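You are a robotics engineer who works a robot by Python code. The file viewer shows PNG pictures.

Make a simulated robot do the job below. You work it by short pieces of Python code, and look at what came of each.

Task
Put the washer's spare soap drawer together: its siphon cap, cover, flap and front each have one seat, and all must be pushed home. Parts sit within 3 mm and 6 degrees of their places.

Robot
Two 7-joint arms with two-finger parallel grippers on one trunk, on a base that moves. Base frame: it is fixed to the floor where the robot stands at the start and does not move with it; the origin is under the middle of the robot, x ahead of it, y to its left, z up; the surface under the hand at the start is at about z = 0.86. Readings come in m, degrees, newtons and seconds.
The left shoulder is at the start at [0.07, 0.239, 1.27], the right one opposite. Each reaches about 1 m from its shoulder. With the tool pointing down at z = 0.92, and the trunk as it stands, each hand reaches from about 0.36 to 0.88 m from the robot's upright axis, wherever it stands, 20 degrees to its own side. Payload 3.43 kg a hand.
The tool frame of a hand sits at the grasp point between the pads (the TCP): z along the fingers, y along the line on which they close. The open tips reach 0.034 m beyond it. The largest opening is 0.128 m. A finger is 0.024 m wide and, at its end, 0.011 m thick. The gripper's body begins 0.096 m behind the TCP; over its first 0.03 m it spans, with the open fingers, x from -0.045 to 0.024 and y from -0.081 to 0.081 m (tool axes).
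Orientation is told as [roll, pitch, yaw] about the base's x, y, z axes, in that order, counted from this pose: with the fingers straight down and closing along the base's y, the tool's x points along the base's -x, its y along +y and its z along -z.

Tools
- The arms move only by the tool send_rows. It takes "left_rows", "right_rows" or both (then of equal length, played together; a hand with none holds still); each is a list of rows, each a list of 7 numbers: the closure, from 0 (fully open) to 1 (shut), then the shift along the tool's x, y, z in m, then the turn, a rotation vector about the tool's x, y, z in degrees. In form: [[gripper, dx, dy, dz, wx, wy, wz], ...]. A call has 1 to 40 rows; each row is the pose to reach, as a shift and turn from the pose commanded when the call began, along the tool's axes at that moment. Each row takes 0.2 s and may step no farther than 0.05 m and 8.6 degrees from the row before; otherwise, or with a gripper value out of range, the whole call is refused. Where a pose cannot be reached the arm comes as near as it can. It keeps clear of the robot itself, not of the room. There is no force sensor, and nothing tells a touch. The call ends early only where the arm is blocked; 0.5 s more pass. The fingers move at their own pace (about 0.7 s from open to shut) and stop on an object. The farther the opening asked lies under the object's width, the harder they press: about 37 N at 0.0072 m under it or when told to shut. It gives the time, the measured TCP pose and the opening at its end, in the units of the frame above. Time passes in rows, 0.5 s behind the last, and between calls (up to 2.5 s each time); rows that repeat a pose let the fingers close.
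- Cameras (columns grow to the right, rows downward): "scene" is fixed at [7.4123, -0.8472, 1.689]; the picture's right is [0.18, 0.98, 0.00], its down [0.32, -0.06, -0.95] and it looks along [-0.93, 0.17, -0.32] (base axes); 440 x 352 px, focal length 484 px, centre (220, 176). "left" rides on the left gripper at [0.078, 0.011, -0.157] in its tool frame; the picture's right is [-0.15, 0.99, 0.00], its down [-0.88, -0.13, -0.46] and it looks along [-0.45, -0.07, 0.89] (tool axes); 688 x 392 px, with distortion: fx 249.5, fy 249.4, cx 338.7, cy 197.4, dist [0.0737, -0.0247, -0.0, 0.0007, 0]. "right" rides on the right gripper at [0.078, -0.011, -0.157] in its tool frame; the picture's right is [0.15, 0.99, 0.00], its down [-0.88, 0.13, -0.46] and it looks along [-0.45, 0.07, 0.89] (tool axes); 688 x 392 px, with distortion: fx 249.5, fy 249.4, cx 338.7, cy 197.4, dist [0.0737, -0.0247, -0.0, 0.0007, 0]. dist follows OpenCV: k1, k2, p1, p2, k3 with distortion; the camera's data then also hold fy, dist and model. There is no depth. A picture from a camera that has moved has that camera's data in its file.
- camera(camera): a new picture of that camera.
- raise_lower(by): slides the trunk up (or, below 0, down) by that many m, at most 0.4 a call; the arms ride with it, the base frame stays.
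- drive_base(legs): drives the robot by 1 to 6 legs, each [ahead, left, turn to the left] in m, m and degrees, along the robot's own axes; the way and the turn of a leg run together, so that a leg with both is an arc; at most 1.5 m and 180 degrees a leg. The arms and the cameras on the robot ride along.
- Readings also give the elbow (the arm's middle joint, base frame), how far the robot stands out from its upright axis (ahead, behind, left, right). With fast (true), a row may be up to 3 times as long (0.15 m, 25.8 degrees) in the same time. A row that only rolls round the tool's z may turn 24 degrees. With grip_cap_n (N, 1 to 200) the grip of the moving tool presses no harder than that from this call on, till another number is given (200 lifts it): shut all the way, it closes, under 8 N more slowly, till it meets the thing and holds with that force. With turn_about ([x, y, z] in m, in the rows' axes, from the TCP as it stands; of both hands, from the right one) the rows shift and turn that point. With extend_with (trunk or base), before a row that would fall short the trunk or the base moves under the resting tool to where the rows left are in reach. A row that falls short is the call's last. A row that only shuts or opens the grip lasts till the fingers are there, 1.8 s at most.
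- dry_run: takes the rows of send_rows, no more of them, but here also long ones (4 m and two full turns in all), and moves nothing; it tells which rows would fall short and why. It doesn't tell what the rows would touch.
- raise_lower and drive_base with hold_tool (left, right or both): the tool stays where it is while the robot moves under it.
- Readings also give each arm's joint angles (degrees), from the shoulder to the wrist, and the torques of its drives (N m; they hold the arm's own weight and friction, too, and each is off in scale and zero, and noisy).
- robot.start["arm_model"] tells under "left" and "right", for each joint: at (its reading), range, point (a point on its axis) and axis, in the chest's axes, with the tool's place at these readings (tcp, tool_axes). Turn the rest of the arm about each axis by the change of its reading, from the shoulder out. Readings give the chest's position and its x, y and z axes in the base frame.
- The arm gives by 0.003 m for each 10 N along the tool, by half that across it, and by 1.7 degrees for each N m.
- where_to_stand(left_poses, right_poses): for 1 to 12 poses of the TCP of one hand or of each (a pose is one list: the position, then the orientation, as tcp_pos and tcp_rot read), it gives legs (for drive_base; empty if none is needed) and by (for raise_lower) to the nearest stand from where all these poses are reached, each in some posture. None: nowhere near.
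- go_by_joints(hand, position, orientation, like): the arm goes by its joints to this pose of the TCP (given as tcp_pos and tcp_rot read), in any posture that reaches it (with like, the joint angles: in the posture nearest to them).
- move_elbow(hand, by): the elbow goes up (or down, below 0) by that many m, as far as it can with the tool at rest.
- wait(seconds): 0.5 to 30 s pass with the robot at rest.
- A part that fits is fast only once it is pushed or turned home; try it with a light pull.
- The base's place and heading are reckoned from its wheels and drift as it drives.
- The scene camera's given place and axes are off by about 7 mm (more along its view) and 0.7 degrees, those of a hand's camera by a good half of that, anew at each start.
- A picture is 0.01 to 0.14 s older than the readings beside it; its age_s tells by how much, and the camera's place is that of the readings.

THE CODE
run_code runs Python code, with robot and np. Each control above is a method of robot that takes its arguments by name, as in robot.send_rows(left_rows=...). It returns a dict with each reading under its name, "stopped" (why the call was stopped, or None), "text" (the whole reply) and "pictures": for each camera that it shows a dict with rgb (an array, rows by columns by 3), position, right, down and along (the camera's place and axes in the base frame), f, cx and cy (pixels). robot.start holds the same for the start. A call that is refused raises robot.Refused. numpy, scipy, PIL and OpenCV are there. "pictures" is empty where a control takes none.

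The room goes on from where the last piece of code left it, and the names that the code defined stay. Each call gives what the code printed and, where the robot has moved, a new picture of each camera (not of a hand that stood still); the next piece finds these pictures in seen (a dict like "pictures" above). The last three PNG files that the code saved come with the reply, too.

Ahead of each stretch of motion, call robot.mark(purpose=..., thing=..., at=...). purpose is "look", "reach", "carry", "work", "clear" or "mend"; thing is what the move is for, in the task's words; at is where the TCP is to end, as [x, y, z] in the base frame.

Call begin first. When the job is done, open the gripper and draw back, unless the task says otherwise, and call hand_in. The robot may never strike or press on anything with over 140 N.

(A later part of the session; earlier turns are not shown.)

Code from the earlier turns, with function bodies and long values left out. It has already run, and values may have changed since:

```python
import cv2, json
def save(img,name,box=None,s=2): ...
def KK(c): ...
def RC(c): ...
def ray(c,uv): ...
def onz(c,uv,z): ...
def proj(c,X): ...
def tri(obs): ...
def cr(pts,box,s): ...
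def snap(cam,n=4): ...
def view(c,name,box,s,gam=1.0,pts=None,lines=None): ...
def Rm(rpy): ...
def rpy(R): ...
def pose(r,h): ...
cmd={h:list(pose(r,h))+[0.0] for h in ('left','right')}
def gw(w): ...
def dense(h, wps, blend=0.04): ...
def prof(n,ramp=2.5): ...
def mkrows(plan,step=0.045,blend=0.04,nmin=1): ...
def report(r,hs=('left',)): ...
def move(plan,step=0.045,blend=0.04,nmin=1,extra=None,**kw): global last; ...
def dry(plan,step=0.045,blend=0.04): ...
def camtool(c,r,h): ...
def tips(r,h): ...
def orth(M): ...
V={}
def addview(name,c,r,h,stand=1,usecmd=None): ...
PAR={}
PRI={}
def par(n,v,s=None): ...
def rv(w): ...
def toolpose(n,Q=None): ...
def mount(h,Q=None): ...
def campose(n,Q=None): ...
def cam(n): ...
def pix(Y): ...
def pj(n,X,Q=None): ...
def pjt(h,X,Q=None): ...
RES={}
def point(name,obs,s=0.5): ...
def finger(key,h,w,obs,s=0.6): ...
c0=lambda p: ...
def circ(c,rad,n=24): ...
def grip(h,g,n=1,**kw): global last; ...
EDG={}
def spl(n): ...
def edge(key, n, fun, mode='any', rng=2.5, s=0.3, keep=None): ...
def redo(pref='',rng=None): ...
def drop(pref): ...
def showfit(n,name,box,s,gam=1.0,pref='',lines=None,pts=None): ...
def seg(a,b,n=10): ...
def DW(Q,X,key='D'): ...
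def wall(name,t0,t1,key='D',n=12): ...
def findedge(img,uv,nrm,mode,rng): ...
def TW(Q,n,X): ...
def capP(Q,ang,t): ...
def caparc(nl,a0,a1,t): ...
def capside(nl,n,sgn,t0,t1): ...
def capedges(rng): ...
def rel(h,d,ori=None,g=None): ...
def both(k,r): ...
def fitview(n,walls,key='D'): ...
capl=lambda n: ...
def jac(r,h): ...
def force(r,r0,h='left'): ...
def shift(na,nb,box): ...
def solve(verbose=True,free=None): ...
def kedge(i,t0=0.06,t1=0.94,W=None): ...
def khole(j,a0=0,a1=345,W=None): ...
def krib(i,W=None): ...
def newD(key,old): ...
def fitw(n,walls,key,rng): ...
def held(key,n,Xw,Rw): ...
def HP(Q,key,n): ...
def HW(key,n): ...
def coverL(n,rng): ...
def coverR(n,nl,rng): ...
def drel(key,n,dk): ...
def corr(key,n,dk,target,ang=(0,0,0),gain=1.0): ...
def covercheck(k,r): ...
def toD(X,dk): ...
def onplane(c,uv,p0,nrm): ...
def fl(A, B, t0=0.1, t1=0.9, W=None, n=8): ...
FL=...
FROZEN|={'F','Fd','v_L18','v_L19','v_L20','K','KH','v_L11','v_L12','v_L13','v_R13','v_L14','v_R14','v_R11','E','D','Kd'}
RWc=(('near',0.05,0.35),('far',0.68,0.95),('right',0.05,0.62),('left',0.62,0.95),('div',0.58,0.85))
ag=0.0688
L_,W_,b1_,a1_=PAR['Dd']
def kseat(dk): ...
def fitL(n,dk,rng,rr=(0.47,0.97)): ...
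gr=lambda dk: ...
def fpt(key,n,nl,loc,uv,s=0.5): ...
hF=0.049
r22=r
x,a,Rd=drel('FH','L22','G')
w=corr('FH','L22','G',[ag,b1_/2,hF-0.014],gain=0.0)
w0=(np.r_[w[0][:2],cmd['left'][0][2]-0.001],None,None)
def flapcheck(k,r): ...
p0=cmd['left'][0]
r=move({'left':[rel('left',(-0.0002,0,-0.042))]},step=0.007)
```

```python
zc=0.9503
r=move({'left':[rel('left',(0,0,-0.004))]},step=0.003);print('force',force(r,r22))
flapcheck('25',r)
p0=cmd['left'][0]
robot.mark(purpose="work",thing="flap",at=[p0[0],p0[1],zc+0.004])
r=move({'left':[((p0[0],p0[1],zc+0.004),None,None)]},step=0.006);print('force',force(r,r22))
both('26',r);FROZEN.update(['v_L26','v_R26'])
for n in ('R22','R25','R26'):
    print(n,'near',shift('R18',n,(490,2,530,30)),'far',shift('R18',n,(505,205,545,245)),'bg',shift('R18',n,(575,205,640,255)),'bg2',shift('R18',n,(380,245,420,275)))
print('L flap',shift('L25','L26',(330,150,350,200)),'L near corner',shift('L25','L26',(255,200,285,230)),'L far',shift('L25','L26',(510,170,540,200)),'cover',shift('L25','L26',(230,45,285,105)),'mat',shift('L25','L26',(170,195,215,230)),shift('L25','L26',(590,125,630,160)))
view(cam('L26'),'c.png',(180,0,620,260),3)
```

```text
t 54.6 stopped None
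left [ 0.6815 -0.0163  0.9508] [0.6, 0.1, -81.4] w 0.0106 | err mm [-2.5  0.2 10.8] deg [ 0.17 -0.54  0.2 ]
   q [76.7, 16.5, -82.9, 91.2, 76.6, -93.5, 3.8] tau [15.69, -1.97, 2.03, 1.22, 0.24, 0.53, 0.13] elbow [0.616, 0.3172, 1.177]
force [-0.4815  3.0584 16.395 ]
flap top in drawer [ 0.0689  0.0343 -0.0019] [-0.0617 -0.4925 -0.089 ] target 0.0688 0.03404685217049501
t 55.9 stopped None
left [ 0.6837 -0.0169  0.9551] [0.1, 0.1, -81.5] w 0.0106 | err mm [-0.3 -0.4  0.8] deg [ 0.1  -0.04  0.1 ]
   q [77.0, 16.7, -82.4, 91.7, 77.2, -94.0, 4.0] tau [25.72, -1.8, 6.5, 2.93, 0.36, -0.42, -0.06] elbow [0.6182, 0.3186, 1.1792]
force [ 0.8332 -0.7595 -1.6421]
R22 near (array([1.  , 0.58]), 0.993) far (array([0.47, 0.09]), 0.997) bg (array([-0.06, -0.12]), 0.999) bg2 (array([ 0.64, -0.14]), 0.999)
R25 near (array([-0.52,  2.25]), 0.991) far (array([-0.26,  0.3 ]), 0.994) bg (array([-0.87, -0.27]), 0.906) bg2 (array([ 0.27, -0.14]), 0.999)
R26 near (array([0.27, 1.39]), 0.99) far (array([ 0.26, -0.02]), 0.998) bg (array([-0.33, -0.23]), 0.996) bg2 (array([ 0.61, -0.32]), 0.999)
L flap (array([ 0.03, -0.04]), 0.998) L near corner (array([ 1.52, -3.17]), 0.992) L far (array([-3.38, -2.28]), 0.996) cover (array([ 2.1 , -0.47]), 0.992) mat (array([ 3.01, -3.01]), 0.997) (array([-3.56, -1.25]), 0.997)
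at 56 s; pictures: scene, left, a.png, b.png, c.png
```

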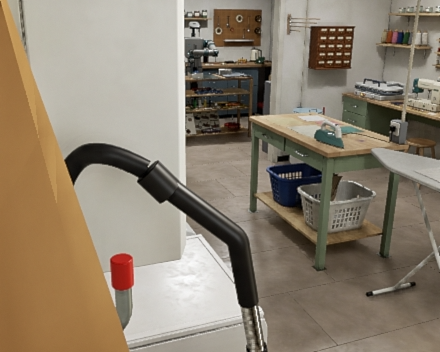

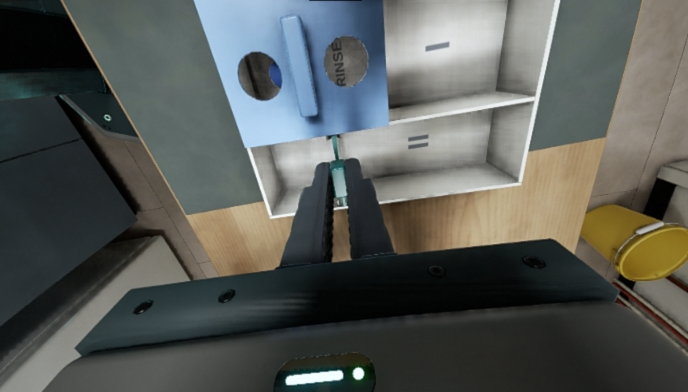

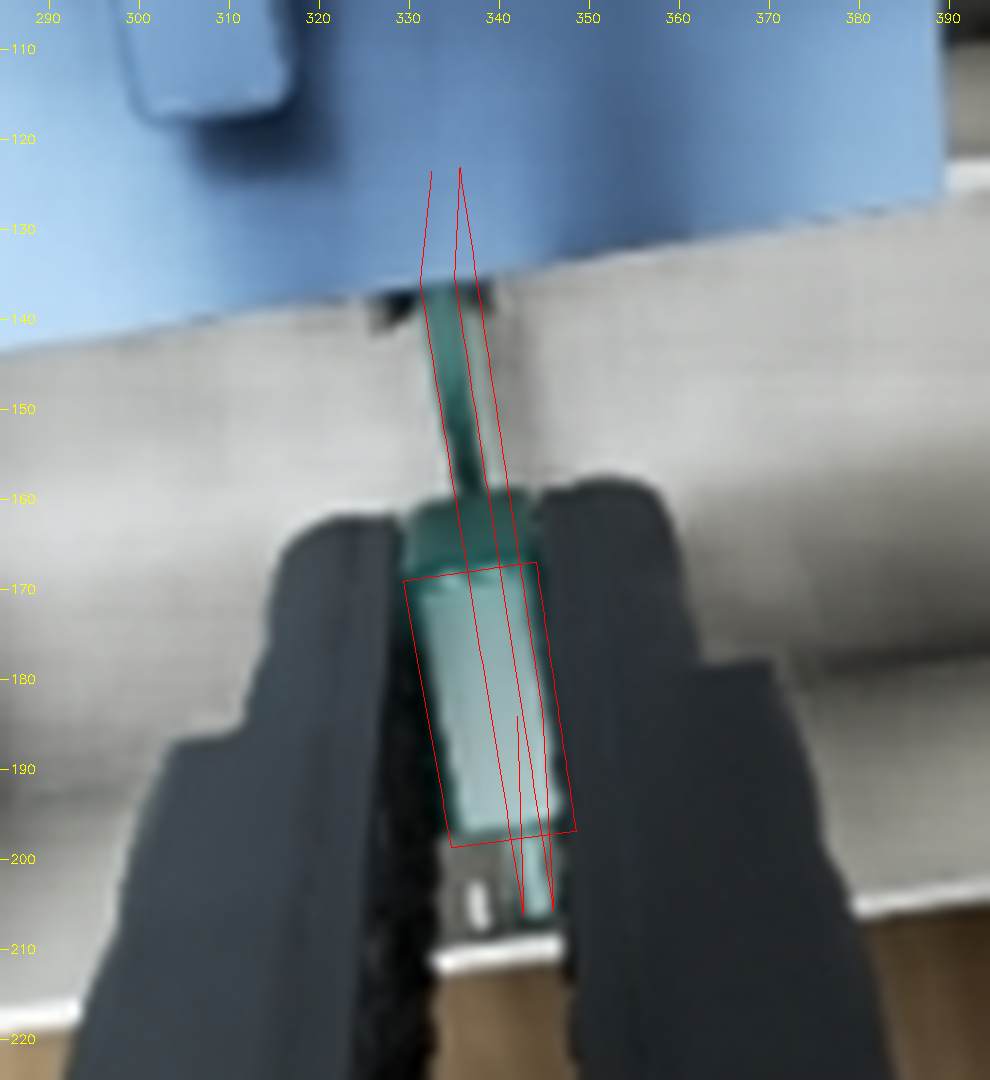

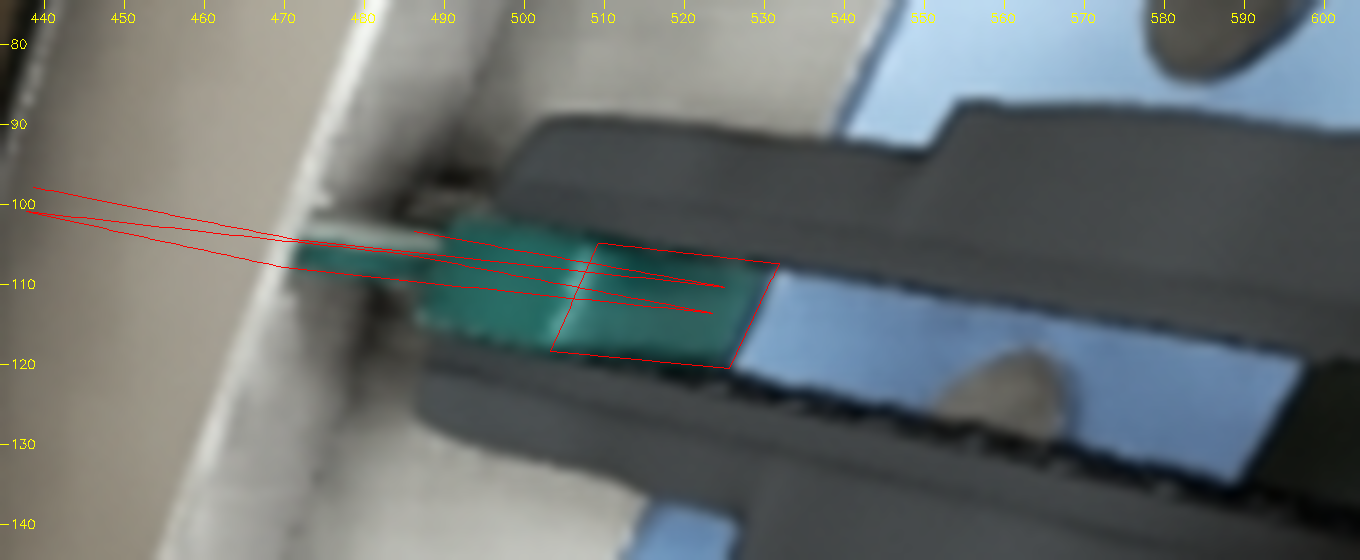

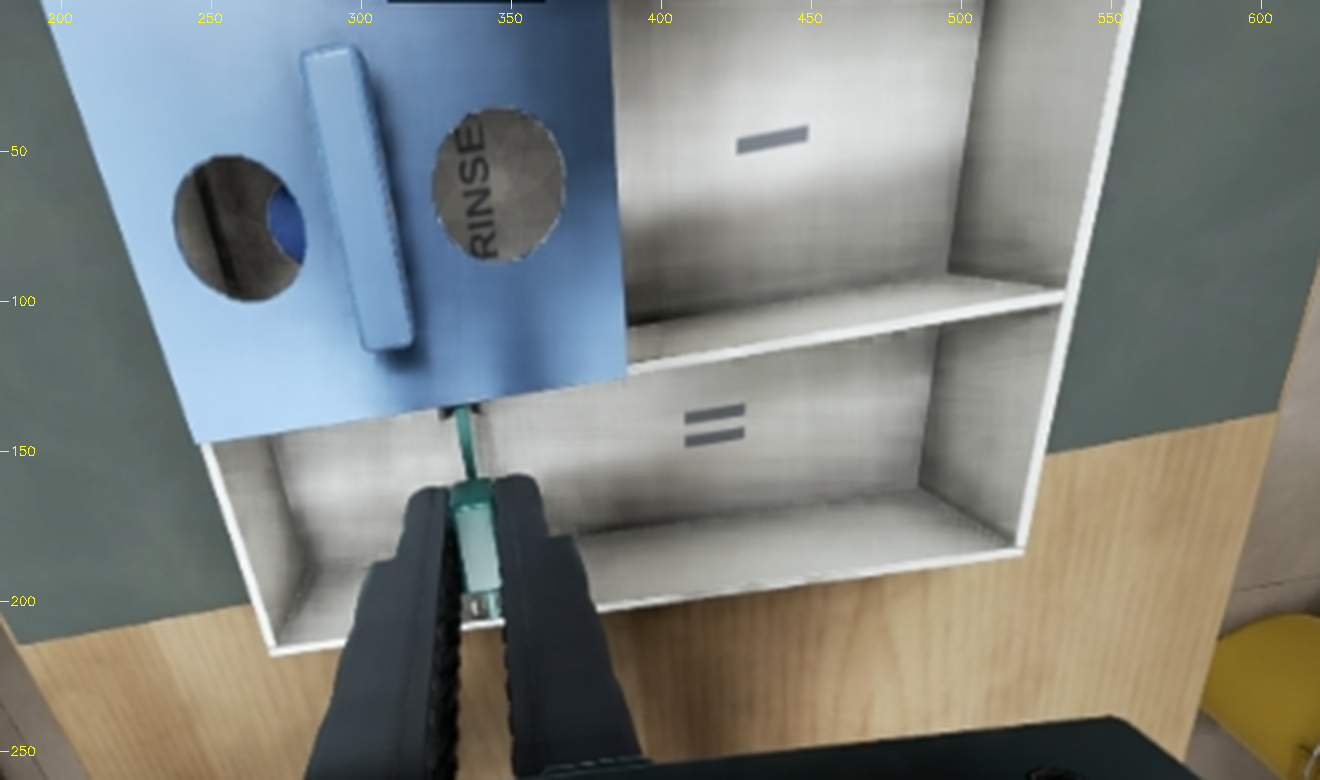

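```python
def darkcent(n,c,rad):
    g=cv2.cvtColor(V[n]['c']['rgb'],cv2.COLOR_RGB2GRAY).astype(float);x0,y0=int(c[0]-rad[0]),int(c[1]-rad[1])
    s=g[y0:y0+2*rad[1]+1,x0:x0+2*rad[0]+1];bg=np.median(s);w=np.clip(bg-s-0.35*(bg-s.min()),0,None)
    yy,xx=np.mgrid[:s.shape[0],:s.shape[1]];return np.array([x0+(w*xx).sum()/w.sum(),y0+(w*yy).sum()/w.sum()])
def camD(n,dk):
    c=cam(n);d=PAR[dk];Rd=rv([d[4],d[5],0])@rv([0,0,d[3]]);c=dict(c)
    c.update(position=Rd.T@(c['position']-d[:3]),right=Rd.T@c['right'],down=Rd.T@c['down'],along=Rd.T@c['along']);return c
obs=[(camD(n,dk),darkcent(n,c,rad)) for n,dk,c,rad in [('R1','D',(377.5,181),(5,8)),('L13','E',(441,131),(13,6)),('L14','E',(445,134),(13,6)),('L21','G',(417,50),(13,6)),('L23','G',(425,48),(14,7)),('R0','D',(341.5,221),(5,7))]]
print('floor mark I',tri(obs))
c12=cam('L12');c2=cam('L2');c11=cam('L11');c3=cam('L3')
print('wood foot +y',tri([(c2,(492.3,171.3)),(c11,(409.5,66.3)),(c3,(533,194.5))]))
print('wood foot -y',tri([(c2,(447,179.5)),(c11,(425,125.5)),(c3,(476,204.5))]))
RdF=rv([0,0,PAR['F'][3]]);pl=PAR['F'][:3]-0.0015*RdF[:,0]
print('flap outline L12',toD(onplane(c12,[(451,40.7),(424.8,47),(423.5,53),(473,150.7),(445.5,133.7)],pl,RdF[:,0]),'F'))
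print('flap outline L11',toD(onplane(c11,[(438,48.3),(416.7,52.3),(415.7,57.5),(459.3,145.5),(436.3,131)],pl,RdF[:,0]),'F'))
print('flap outline L3',toD(onplane(c3,[(471,210.5),(469,213)],pl,RdF[:,0]),'F'))
view(c12,'a.png',(412,35,462,75),20,gam=0.6)
view(cam('R26'),'b.png',(450,80,560,135),12)
view(cam('R18'),'c.png',(460,85,540,130),14)
```

```text
floor mark I (array([ 0.1635,  0.1124, -0.0513]), [array([ 0.1, -0.3]), array([0., 0.]), array([ 0.1, -0. ]), array([ 0.1, -0.1]), array([ 0.2, -0. ]), array([-0.2,  0.1])])
wood foot +y (array([0.665 , 0.7231, 0.866 ]), [array([-0.4, -0. ]), array([-0.3, -0.1]), array([0.4, 0.3])])
wood foot -y (array([0.675 , 0.6748, 0.8652]), [array([ 0.1, -0. ]), array([0.5, 0.1]), array([ 0. , -0.4])])
flap outline L12 [[-0.0015  0.0323  0.0006]
 [-0.0015  0.0323 -0.0431]
 [-0.0015  0.0288 -0.049 ]
 [-0.0015 -0.0305  0.0005]
 [-0.0015 -0.0302 -0.0437]]
flap outline L11 [[-0.0015  0.0319  0.0018]
 [-0.0015  0.0319 -0.0424]
 [-0.0015  0.0285 -0.0483]
 [-0.0015 -0.0306  0.0019]
 [-0.0015 -0.0305 -0.0431]]
flap outline L3 [[-0.0015 -0.0292 -0.0483]
 [-0.0015 -0.0326 -0.0447]]
at 56 s; pictures: a.png, b.png, c.png
```

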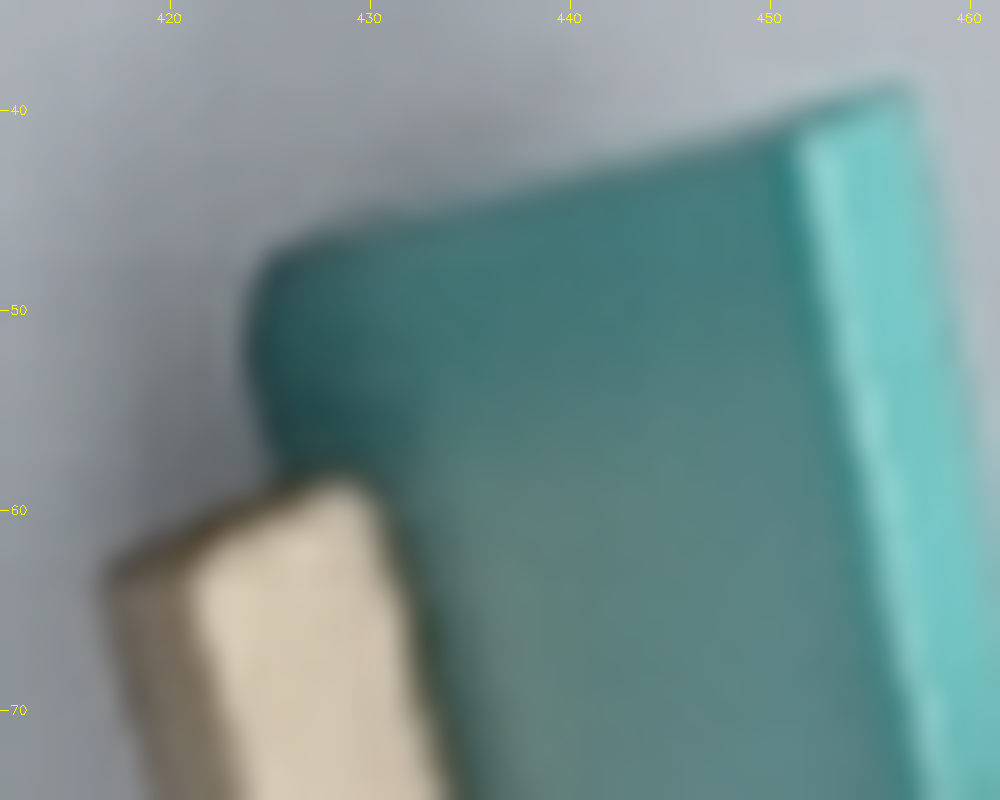

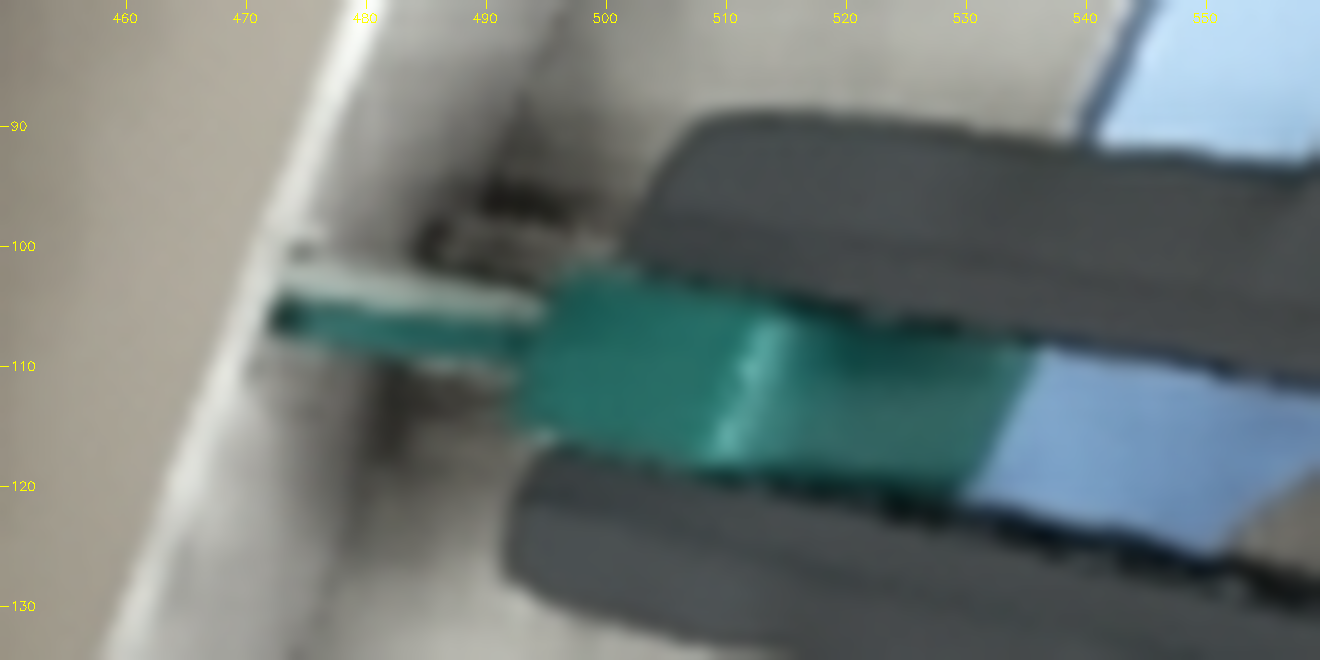

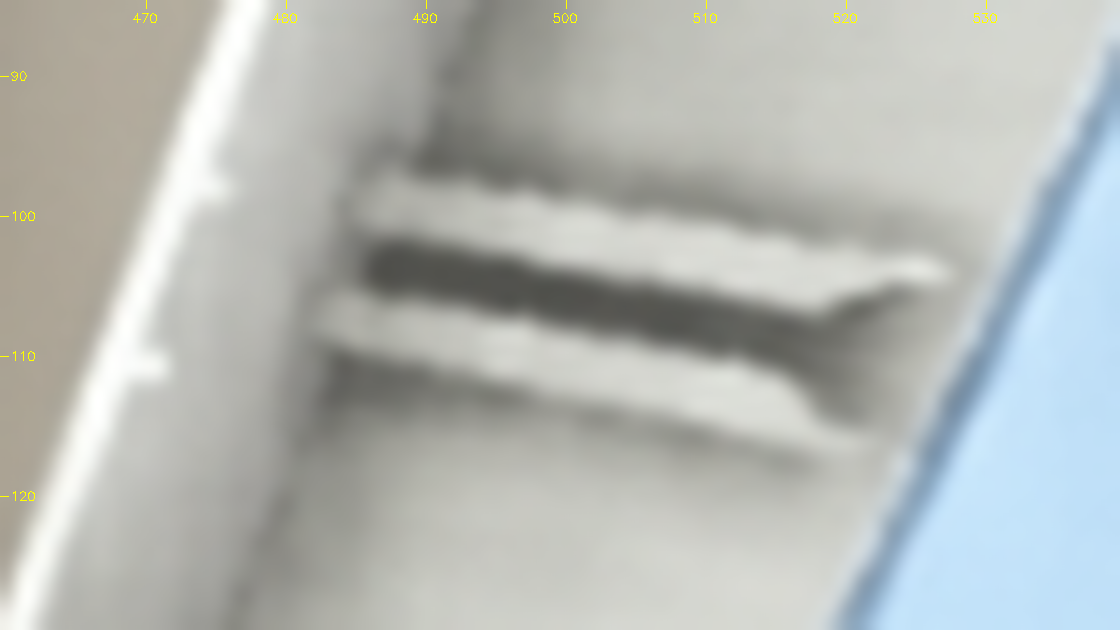

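```python
p0=cmd['left'][0]
robot.mark(purpose="work",thing="flap",at=[p0[0],p0[1],zc])
r=move({'left':[((p0[0]+0.0005,p0[1],zc-0.018),None,None)]},step=0.005);print('force',force(r,r22))
flapcheck('27',r)
print('L flap',shift('L25','L27',(330,150,350,200)),'L near corner',shift('L25','L27',(255,200,285,230)),'L far',shift('L25','L27',(510,170,540,200)),'cover',shift('L25','L27',(230,45,285,105)))
```

```text
t 57.4 stopped None
left [ 0.6836 -0.0167  0.9499] [0.4, 0.1, -81.4] w 0.0106 | err mm [-0.9 -0.2 17.6] deg [ 0.14 -0.34  0.2 ]
   q [76.4, 16.3, -82.6, 90.5, 76.5, -93.6, 3.3] tau [9.49, -2.33, -1.4, 0.21, -0.1, 1.47, 0.0] elbow [0.6159, 0.3151, 1.1741]
force [-2.384   6.7672 28.9935]
flap top in drawer [ 0.0701  0.0328 -0.0077] [-0.0402 -0.3202 -0.0897] target 0.0688 0.03404685217049501
L flap (array([ 0.01, -0.01]), 0.999) L near corner (array([-0.31, -0.21]), 0.998) L far (array([ 0.13, -0.11]), 0.999) cover (array([-0.35, -0.51]), 0.998)
at 57 s; pictures: scene, left, a.png, b.png
```

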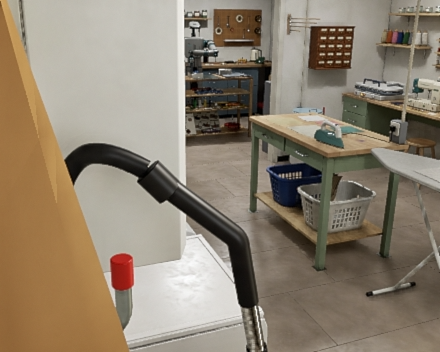

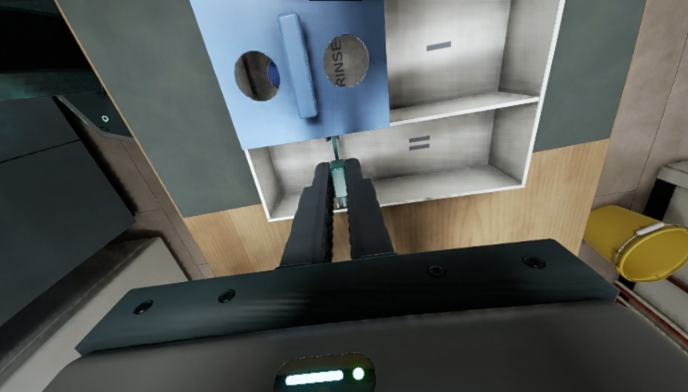

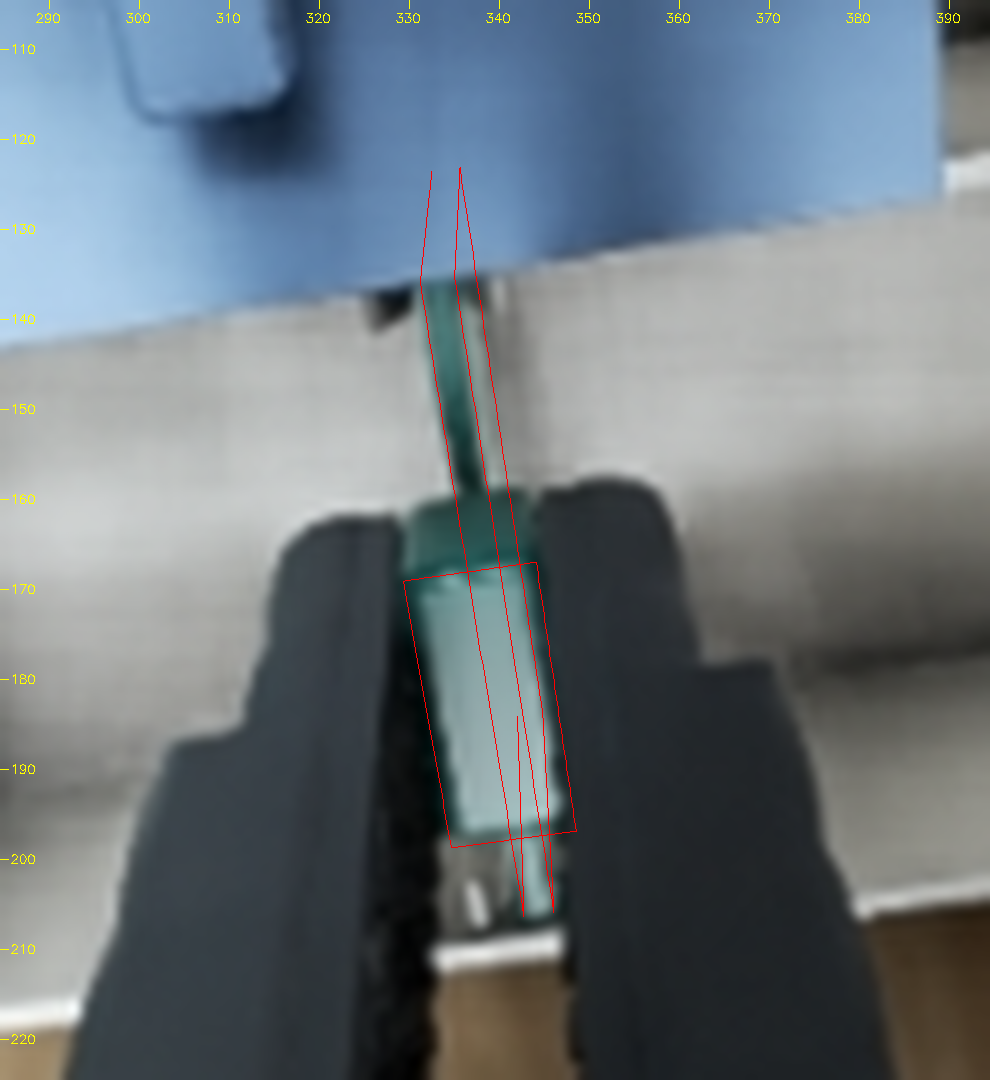

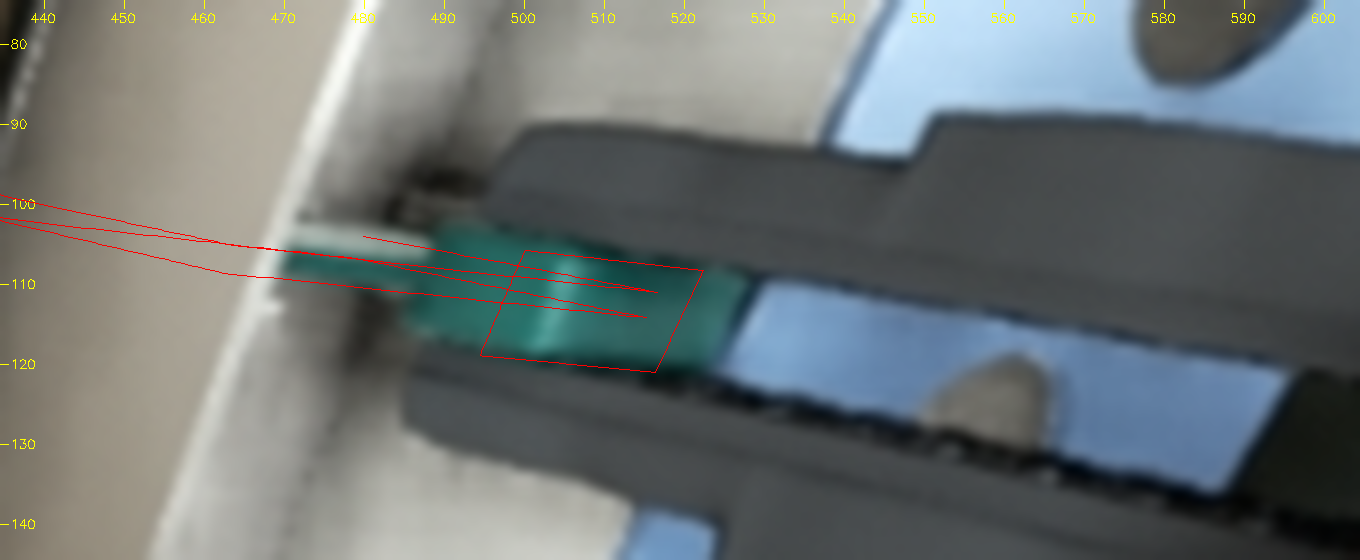

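```python
p0=cmd['left'][0]
robot.mark(purpose="work",thing="flap",at=[p0[0],p0[1],zc+0.0025])
r=move({'left':[((p0[0],p0[1],zc+0.0025),None,None)]},step=0.007);print('force',force(r,r22))
both('28',r);FROZEN.update(['v_L28','v_R28'])
for n in ('R26','R27','R28'):
    print(n,'near',shift('R18',n,(490,2,530,30)),'far',shift('R18',n,(505,205,545,245)),'bg',shift('R18',n,(575,205,640,255)),'bg2',shift('R18',n,(380,245,420,275)))
print('L flap',shift('L27','L28',(330,150,350,200)),'L near corner',shift('L27','L28',(255,200,285,230)),'L far',shift('L27','L28',(510,170,540,200)),'cover',shift('L27','L28',(230,45,285,105)),'mat',shift('L27','L28',(170,195,215,230)),shift('L27','L28',(590,125,630,160)))
view(cam('R28'),'b.png',(450,80,560,135),12)
```

```text
t 59.2 stopped None
left [ 0.6839 -0.0158  0.9532] [0.0, 0.1, -81.4] w 0.0106 | err mm [-0.6  0.7  0.4] deg [0.08 0.06 0.2 ]
   q [76.7, 16.6, -82.2, 91.3, 77.0, -94.1, 3.6] tau [25.94, -2.42, 6.25, 2.32, 0.14, -0.4, -0.01] elbow [0.6212, 0.3212, 1.1752]
force [-0.1205 -0.5188 -1.06  ]
R26 near (array([0.27, 1.39]), 0.99) far (array([ 0.26, -0.02]), 0.998) bg (array([-0.33, -0.23]), 0.996) bg2 (array([ 0.61, -0.32]), 0.999)
R27 near (array([-2.07,  3.17]), 0.991) far (array([-1.14,  0.51]), 0.989) bg (array([-1.76, -0.01]), 0.867) bg2 (array([-0.49, -0.09]), 0.998)
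R28 near (array([0.34, 1.27]), 0.99) far (array([ 0.35, -0.14]), 0.998) bg (array([-0.41, -0.3 ]), 0.983) bg2 (array([ 0.68, -0.41]), 0.999)
L flap (array([ 0.04, -0.01]), 0.998) L near corner (array([ 0.84, -1.5 ]), 0.993) L far (array([-2.63, -0.75]), 0.995) cover (array([1.08, 1.02]), 0.992) mat (array([ 2.51, -1.68]), 0.997) (array([-2.08, -0.25]), 0.997)
at 59 s; pictures: scene, left, b.png
```

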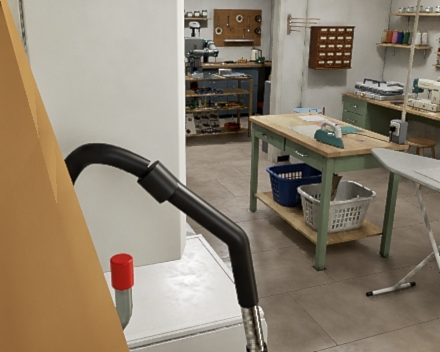

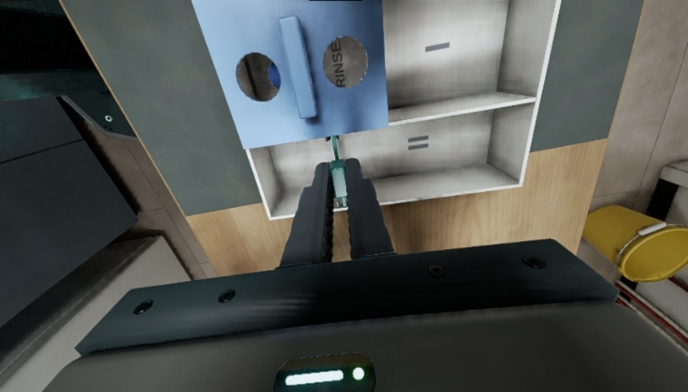

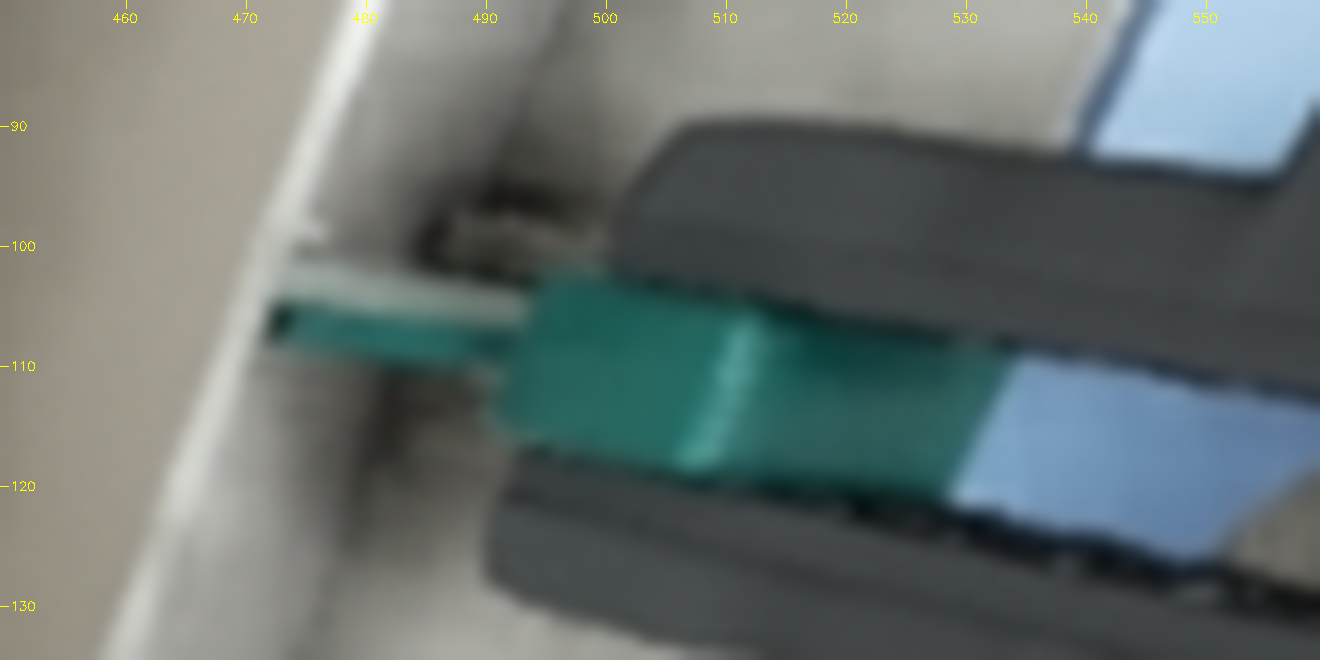

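```python
boxes={'nearR':(255,200,285,230),'farR':(510,170,540,200),'farDiv':(520,85,552,112),'coverhole':(230,45,285,105),'covercorner':(378,112,402,138),'flap':(330,150,350,200)}
for a_,b_ in (('L24','L25'),('L25','L27'),('L25','L26'),('L27','L28'),('L26','L28')):
    print(a_,b_,{k:tuple(shift(a_,b_,bx)[0]) for k,bx in boxes.items()})
for a_,b_ in (('L15','L16'),('L16','L17')):
    print(a_,b_,{k:tuple(shift(a_,b_,bx)[0]) for k,bx in {'far':(545,65,575,95),'div':(415,195,450,220),'fardiv':(518,180,548,205)}.items()})
for a_,b_ in (('L8','L9'),('L9','L10')):
    print(a_,b_,{k:tuple(shift(a_,b_,bx)[0]) for k,bx in {'c1':(155,150,185,175),'c2':(380,115,410,140),'gr':(200,215,240,250)}.items()})
# refit the loaded and unloaded views, starting from the measured pose
def refit(nl,p,R):
    V[nl]['p']=p;V[nl]['R']=R;PAR['v_'+nl][:]=0;PRI['v_'+nl]=(np.zeros(6),np.r_[[0.004]*3,[np.radians(0.6)]*3])
    for rng in (4,2,1.5):
        fitL(nl,'G',rng,(0.52,0.97))
        for i,(t0,t1) in {0:(0.05,0.7),2:(0.05,0.7),3:(0.05,0.95)}.items():
            edge('Gk%d'%i,nl,kedge(i,*( (1-t1,1-t0) if i==2 else (t0,t1)),W=kseat('G')),'any',rng)
        solve(False,['v_'+nl])
    x,a,_=drel('FH',nl,'G');print(nl,x*1000,a)
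    for k_ in [k_ for k_ in RES if k_.endswith('@'+nl)]: RES.pop(k_);EDG.pop(k_)
pb,Rb=toolpose('L24')
for n,dz in (('L24',0),('L25',0),('L26',0.004),('L27',0),('L28',0.003)): refit(n,pb+[0,0,dz],Rb)
```

```text
L24 L25 {'nearR': (np.float64(0.05), np.float64(0.08)), 'farR': (np.float64(-0.14), np.float64(-0.25)), 'farDiv': (np.float64(-0.16), np.float64(-0.11)), 'coverhole': (np.float64(-0.01), np.float64(-0.01)), 'covercorner': (np.float64(0.04), np.float64(-0.1)), 'flap': (np.float64(0.01), np.float64(-0.0))}
L25 L27 {'nearR': (np.float64(-0.31), np.float64(-0.21)), 'farR': (np.float64(0.13), np.float64(-0.11)), 'farDiv': (np.float64(0.15), np.float64(-0.35)), 'coverhole': (np.float64(-0.35), np.float64(-0.51)), 'covercorner': (np.float64(-0.4), np.float64(-0.32)), 'flap': (np.float64(0.01), np.float64(-0.01))}
L25 L26 {'nearR': (np.float64(1.52), np.float64(-3.17)), 'farR': (np.float64(-3.38), np.float64(-2.28)), 'farDiv': (np.float64(-4.39), np.float64(-0.73)), 'coverhole': (np.float64(2.1), np.float64(-0.47)), 'covercorner': (np.float64(-0.73), np.float64(-1.53)), 'flap': (np.float64(0.03), np.float64(-0.04))}
L27 L28 {'nearR': (np.float64(0.84), np.float64(-1.5)), 'farR': (np.float64(-2.63), np.float64(-0.75)), 'farDiv': (np.float64(-3.48), np.float64(0.32)), 'coverhole': (np.float64(1.08), np.float64(1.02)), 'covercorner': (np.float64(-1.18), np.float64(-0.08)), 'flap': (np.float64(0.04), np.float64(-0.01))}
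L26 L28 {'nearR': (np.float64(-0.99), np.float64(1.46)), 'farR': (np.float64(0.86), np.float64(1.45)), 'farDiv': (np.float64(1.03), np.float64(0.72)), 'coverhole': (np.float64(-1.38), np.float64(0.98)), 'covercorner': (np.float64(-0.72), np.float64(1.13)), 'flap': (np.float64(0.02), np.float64(0.01))}
L15 L16 {'far': (np.float64(-0.08), np.float64(0.0)), 'div': (np.float64(-0.01), np.float64(-0.0)), 'fardiv': (np.float64(-0.06), np.float64(-0.01))}
L16 L17 {'far': (np.float64(-0.21), np.float64(0.06)), 'div': (np.float64(0.05), np.float64(-0.02)), 'fardiv': (np.float64(-0.2), np.float64(-0.04))}
L8 L9 {'c1': (np.float64(0.01), np.float64(0.05)), 'c2': (np.float64(0.02), np.float64(0.03)), 'gr': (np.float64(0.06), np.float64(-0.01))}
L9 L10 {'c1': (np.float64(0.09), np.float64(0.29)), 'c2': (np.float64(-0.1), np.float64(0.45)), 'gr': (np.float64(0.27), np.float64(-0.27))}
L24 [68.9397 34.2669 -1.9454] [ 0.0365 -0.421  -0.041 ]
L25 [68.8235 34.2752 -1.9866] [-0.004  -0.5692 -0.0602]
L26 [68.7369 34.0923  3.0105] [-0.0788 -0.3516 -0.0412]
L27 [69.0079 33.9865 -2.1099] [ 0.0167 -0.5021 -0.0624]
L28 [69.4318 34.5138  1.2858] [ 0.0263 -0.1665 -0.1226]
at 59 s; pictures: none, as the robot has not moved
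```

```python
p0=cmd['left'][0].copy()
robot.mark(purpose="work",thing="flap",at=[p0[0],p0[1],0.9494])
r=move({'left':[((p0[0]-0.0003,p0[1]-0.0003,0.9494-0.012),None,None)]},step=0.005);print('force',force(r,r22))
addview('L29',snap('left'),r,'left');FROZEN.add('v_L29');refit('L29',pb,Rb)
r=move({'left':[((p0[0]-0.0003,p0[1]-0.0003,0.9502),None,None)]},step=0.004);print('force',force(r,r22))
addview('L30',snap('left'),r,'left');FROZEN.add('v_L30');refit('L30',pb,Rb)
print({k:tuple(float(x) for x in shift('L29','L30',bx)[0]) for k,bx in boxes.items()},'mat',shift('L29','L30',(170,195,215,230)),shift('L29','L30',(590,125,630,160)))
```

```text
t 60.6 stopped None
left [ 0.6838 -0.0167  0.9493] [0.2, 0.1, -81.5] w 0.0106 | err mm [-0.4  0.1 11.9] deg [ 0.11 -0.14  0.1 ]
   q [76.3, 16.3, -82.3, 90.6, 76.5, -93.9, 3.2] tau [14.18, -2.14, 0.82, 0.79, -0.01, 0.82, -0.02] elbow [0.6145, 0.3157, 1.1726]
force [-1.5536  4.2028 20.1834]
L29 [69.2562 33.8493 -2.1044] [-0.0224 -0.3853 -0.138 ]
t 61.9 stopped None
left [ 0.6838 -0.0169  0.9495] [0.2, 0.0, -81.5] w 0.0106 | err mm [-0.4 -0.1 -0.7] deg [ 0.02 -0.16  0.1 ]
   q [76.4, 16.5, -82.2, 91.3, 76.5, -94.0, 3.7] tau [23.6, -1.54, 6.32, 3.22, 0.42, -0.23, 0.07] elbow [0.6188, 0.3151, 1.1747]
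force [ 1.1316 -0.0108  0.8829]
L30 [69.2476 33.6239 -1.9022] [-0.0691 -0.356  -0.1055]
{'nearR': (-0.08, -0.39), 'farR': (-0.05, -0.22), 'farDiv': (-0.05, -0.24), 'coverhole': (0.01, -0.38), 'covercorner': (-0.12, -0.27), 'flap': (0.04, -0.01)} mat (array([ 0.08, -0.47]), 0.998) (array([ 0.09, -0.13]), 1.0)
at 62 s; pictures: scene, left
```

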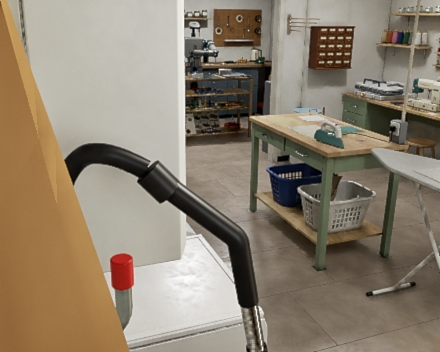

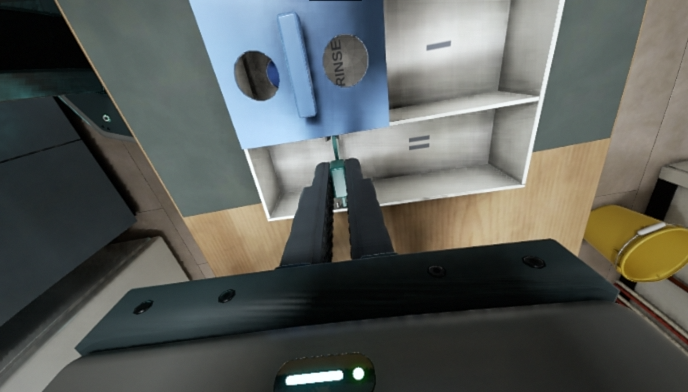

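```python
r=move({'left':[rel('left',(0,0,0.0008))]},step=0.004);print('force',force(r,r22))
addview('L31',snap('left'),r,'left');FROZEN.add('v_L31');refit('L31',pb,Rb)
print({k:tuple(float(x) for x in shift('L30','L31',bx)[0]) for k,bx in boxes.items()},'mat',shift('L30','L31',(170,195,215,230)),shift('L30','L31',(590,125,630,160)))
```

```text
t 62.4 stopped None
left [ 0.6838 -0.0184  0.9509] [0.1, 0.1, -81.5] w 0.0106 | err mm [-0.4 -1.6 -0.1] deg [ 0.1  -0.04  0.1 ]
   q [76.4, 16.4, -82.1, 91.2, 76.7, -94.1, 3.7] tau [25.54, -2.82, 6.79, 2.45, 0.4, -0.53, -0.01] elbow [0.6188, 0.3151, 1.1747]
force [ 0.9772 -0.8662 -1.7656]
L31 [68.6524 33.3514 -1.2846] [ 0.0288 -0.2188 -0.1259]
{'nearR': (0.87, -0.71), 'farR': (0.61, -0.54), 'farDiv': (0.64, -0.68), 'coverhole': (0.98, -0.65), 'covercorner': (0.59, -0.63), 'flap': (0.02, -0.04)} mat (array([ 1.27, -0.72]), 0.999) (array([ 0.96, -0.54]), 0.999)
at 62 s; pictures: scene
```

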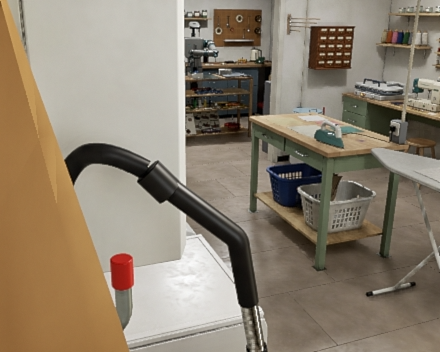

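```python
ang=np.r_[prof(11,2.5)]*180
print(np.diff(np.r_[0,ang]).max())
rows=[[float(min(0.85,0.85*a/90)),0,0,0,0,0,float(a)] for a in ang]
d=robot.dry_run(right_rows=rows);print(d['text'])
if 'every row is in reach' in d['text']:
    robot.mark(purpose="look",thing="flap and the front's seat",at=list(cmd['right'][0]))
    r=robot.send_rows(right_rows=rows);cmd['right'][1]=cmd['right'][1]@rv([0,0,np.pi]);cmd['right'][2]=0.85;report(r,['right','left'])
    addview('R32',snap('right',6),r,'right',usecmd=cmd['right'])
    dl=[wall(w,0,1,'G')(PAR) for w in ('near','far','right','left','div','cross')]
    view(cam('R32'),'a.png',(0,0,300,280),4,lines=dl)
    c=pj('R32',DW(PAR,[(0.069,0.04,-0.015)],'G'))[0].astype(int)
    view(cam('R32'),'b.png',(c[0]-50,c[1]-40,c[0]+50,c[1]+40),11,gam=0.7)
```

```text
20.93023255813955
every row is in reach
t 65.8 stopped None
right [ 0.7697 -0.1693  0.9697] [-15.0, -0.1, -171.9] w 0.0193 | err mm [-0.3  0.7 -0.3] deg [-0.01  0.1   0.1 ]
   q [81.8, 22.9, -84.6, 65.9, -84.0, 83.1, 21.8] tau [26.89, 4.18, 7.21, -0.25, 0.28, 0.18, 0.16] elbow [0.4692, -0.3712, 1.2142]
left [ 0.6839 -0.0184  0.9511] [0.2, 0.1, -81.5] w 0.0106 | err mm [-0.3 -1.6  0.1] deg [ 0.11 -0.14  0.1 ]
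   q [76.4, 16.4, -82.1, 91.2, 76.7, -94.1, 3.7] tau [25.35, -2.39, 6.74, 2.05, 0.26, -0.25, 0.05] elbow [0.6188, 0.3151, 1.1747]
at 66 s; pictures: scene, right, a.png, b.png
```

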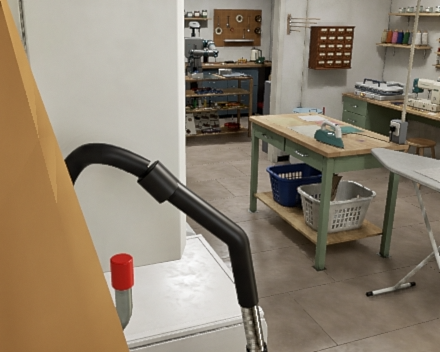

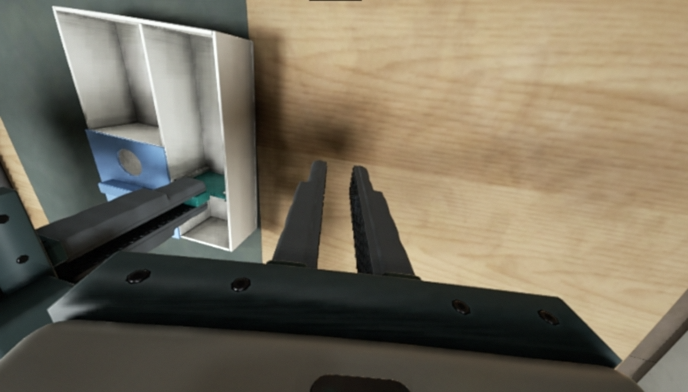

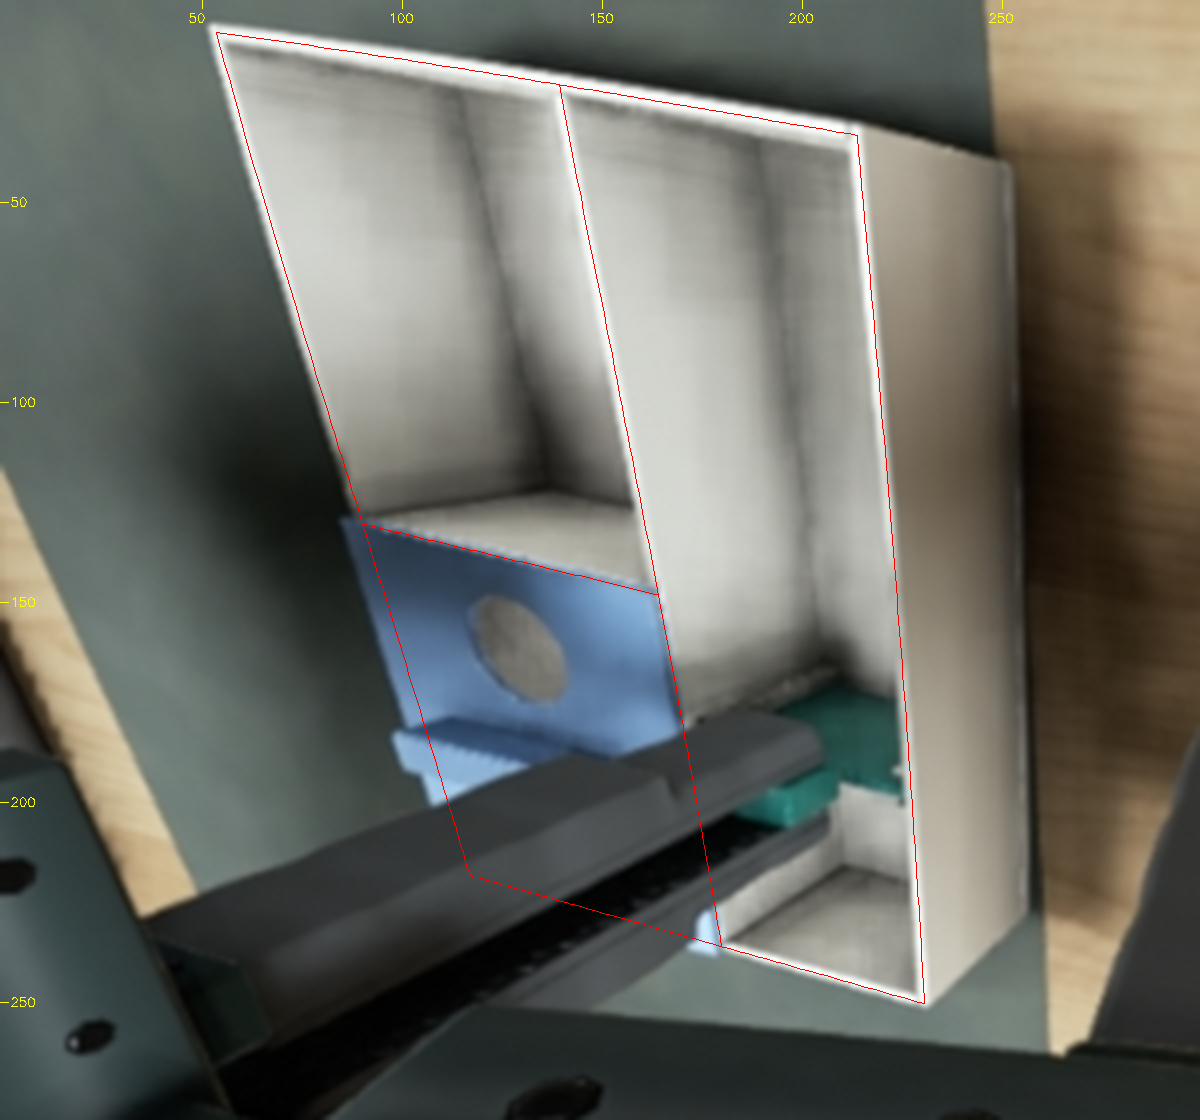

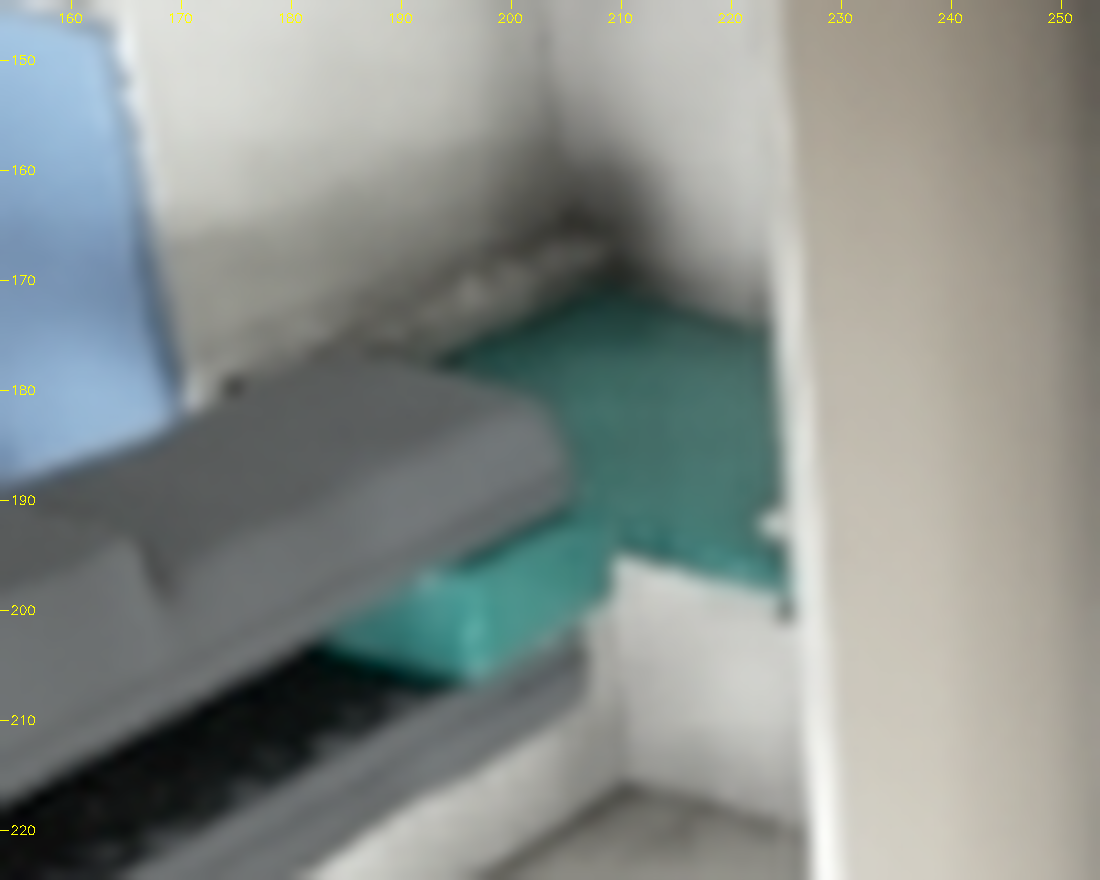

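```python
p0=cmd['left'][0].copy();R0c=cmd['left'][1]
y0=rpy(R0c)[2];print(y0)
RdG=rv([0,0,PAR['G'][3]])
pr=cmd['right'][0]+RdG@np.array([0.04,-0.03,0.0])
for sgn in (1,-1):
    plan={'left':[((p0[0],p0[1],1.02),None,None),((p0[0],p0[1],1.025),(0,0,y0+sgn*90),None),((p0[0],p0[1],1.02),(0,0,y0+sgn*180),None),((p0[0],p0[1],0.945),None,None)],
          'right':[(pr,None,None),(pr+[0,0,0.0001],None,None)]}
    print(sgn);dry(plan,blend=0.008)
```

```text
-81.60464164183107
1
29 rows: left hand would fall short: row 28, 29 (row 28: joint 7 at its end (1 is at the shoulder); short by 0.025 m and 3.0 degrees; another posture of the arm reaches the last pose; with extend_with the robot looks for a place from which the rows are in reach)
-1
29 rows: left hand would fall short: row 27, 28, 29 (row 27: joint 7 at its end (1 is at the shoulder); short by 0.034 m and 3.0 degrees; another posture of the arm reaches the last pose; with extend_with the robot looks for a place from which the rows are in reach)
at 66 s; pictures: scene
```

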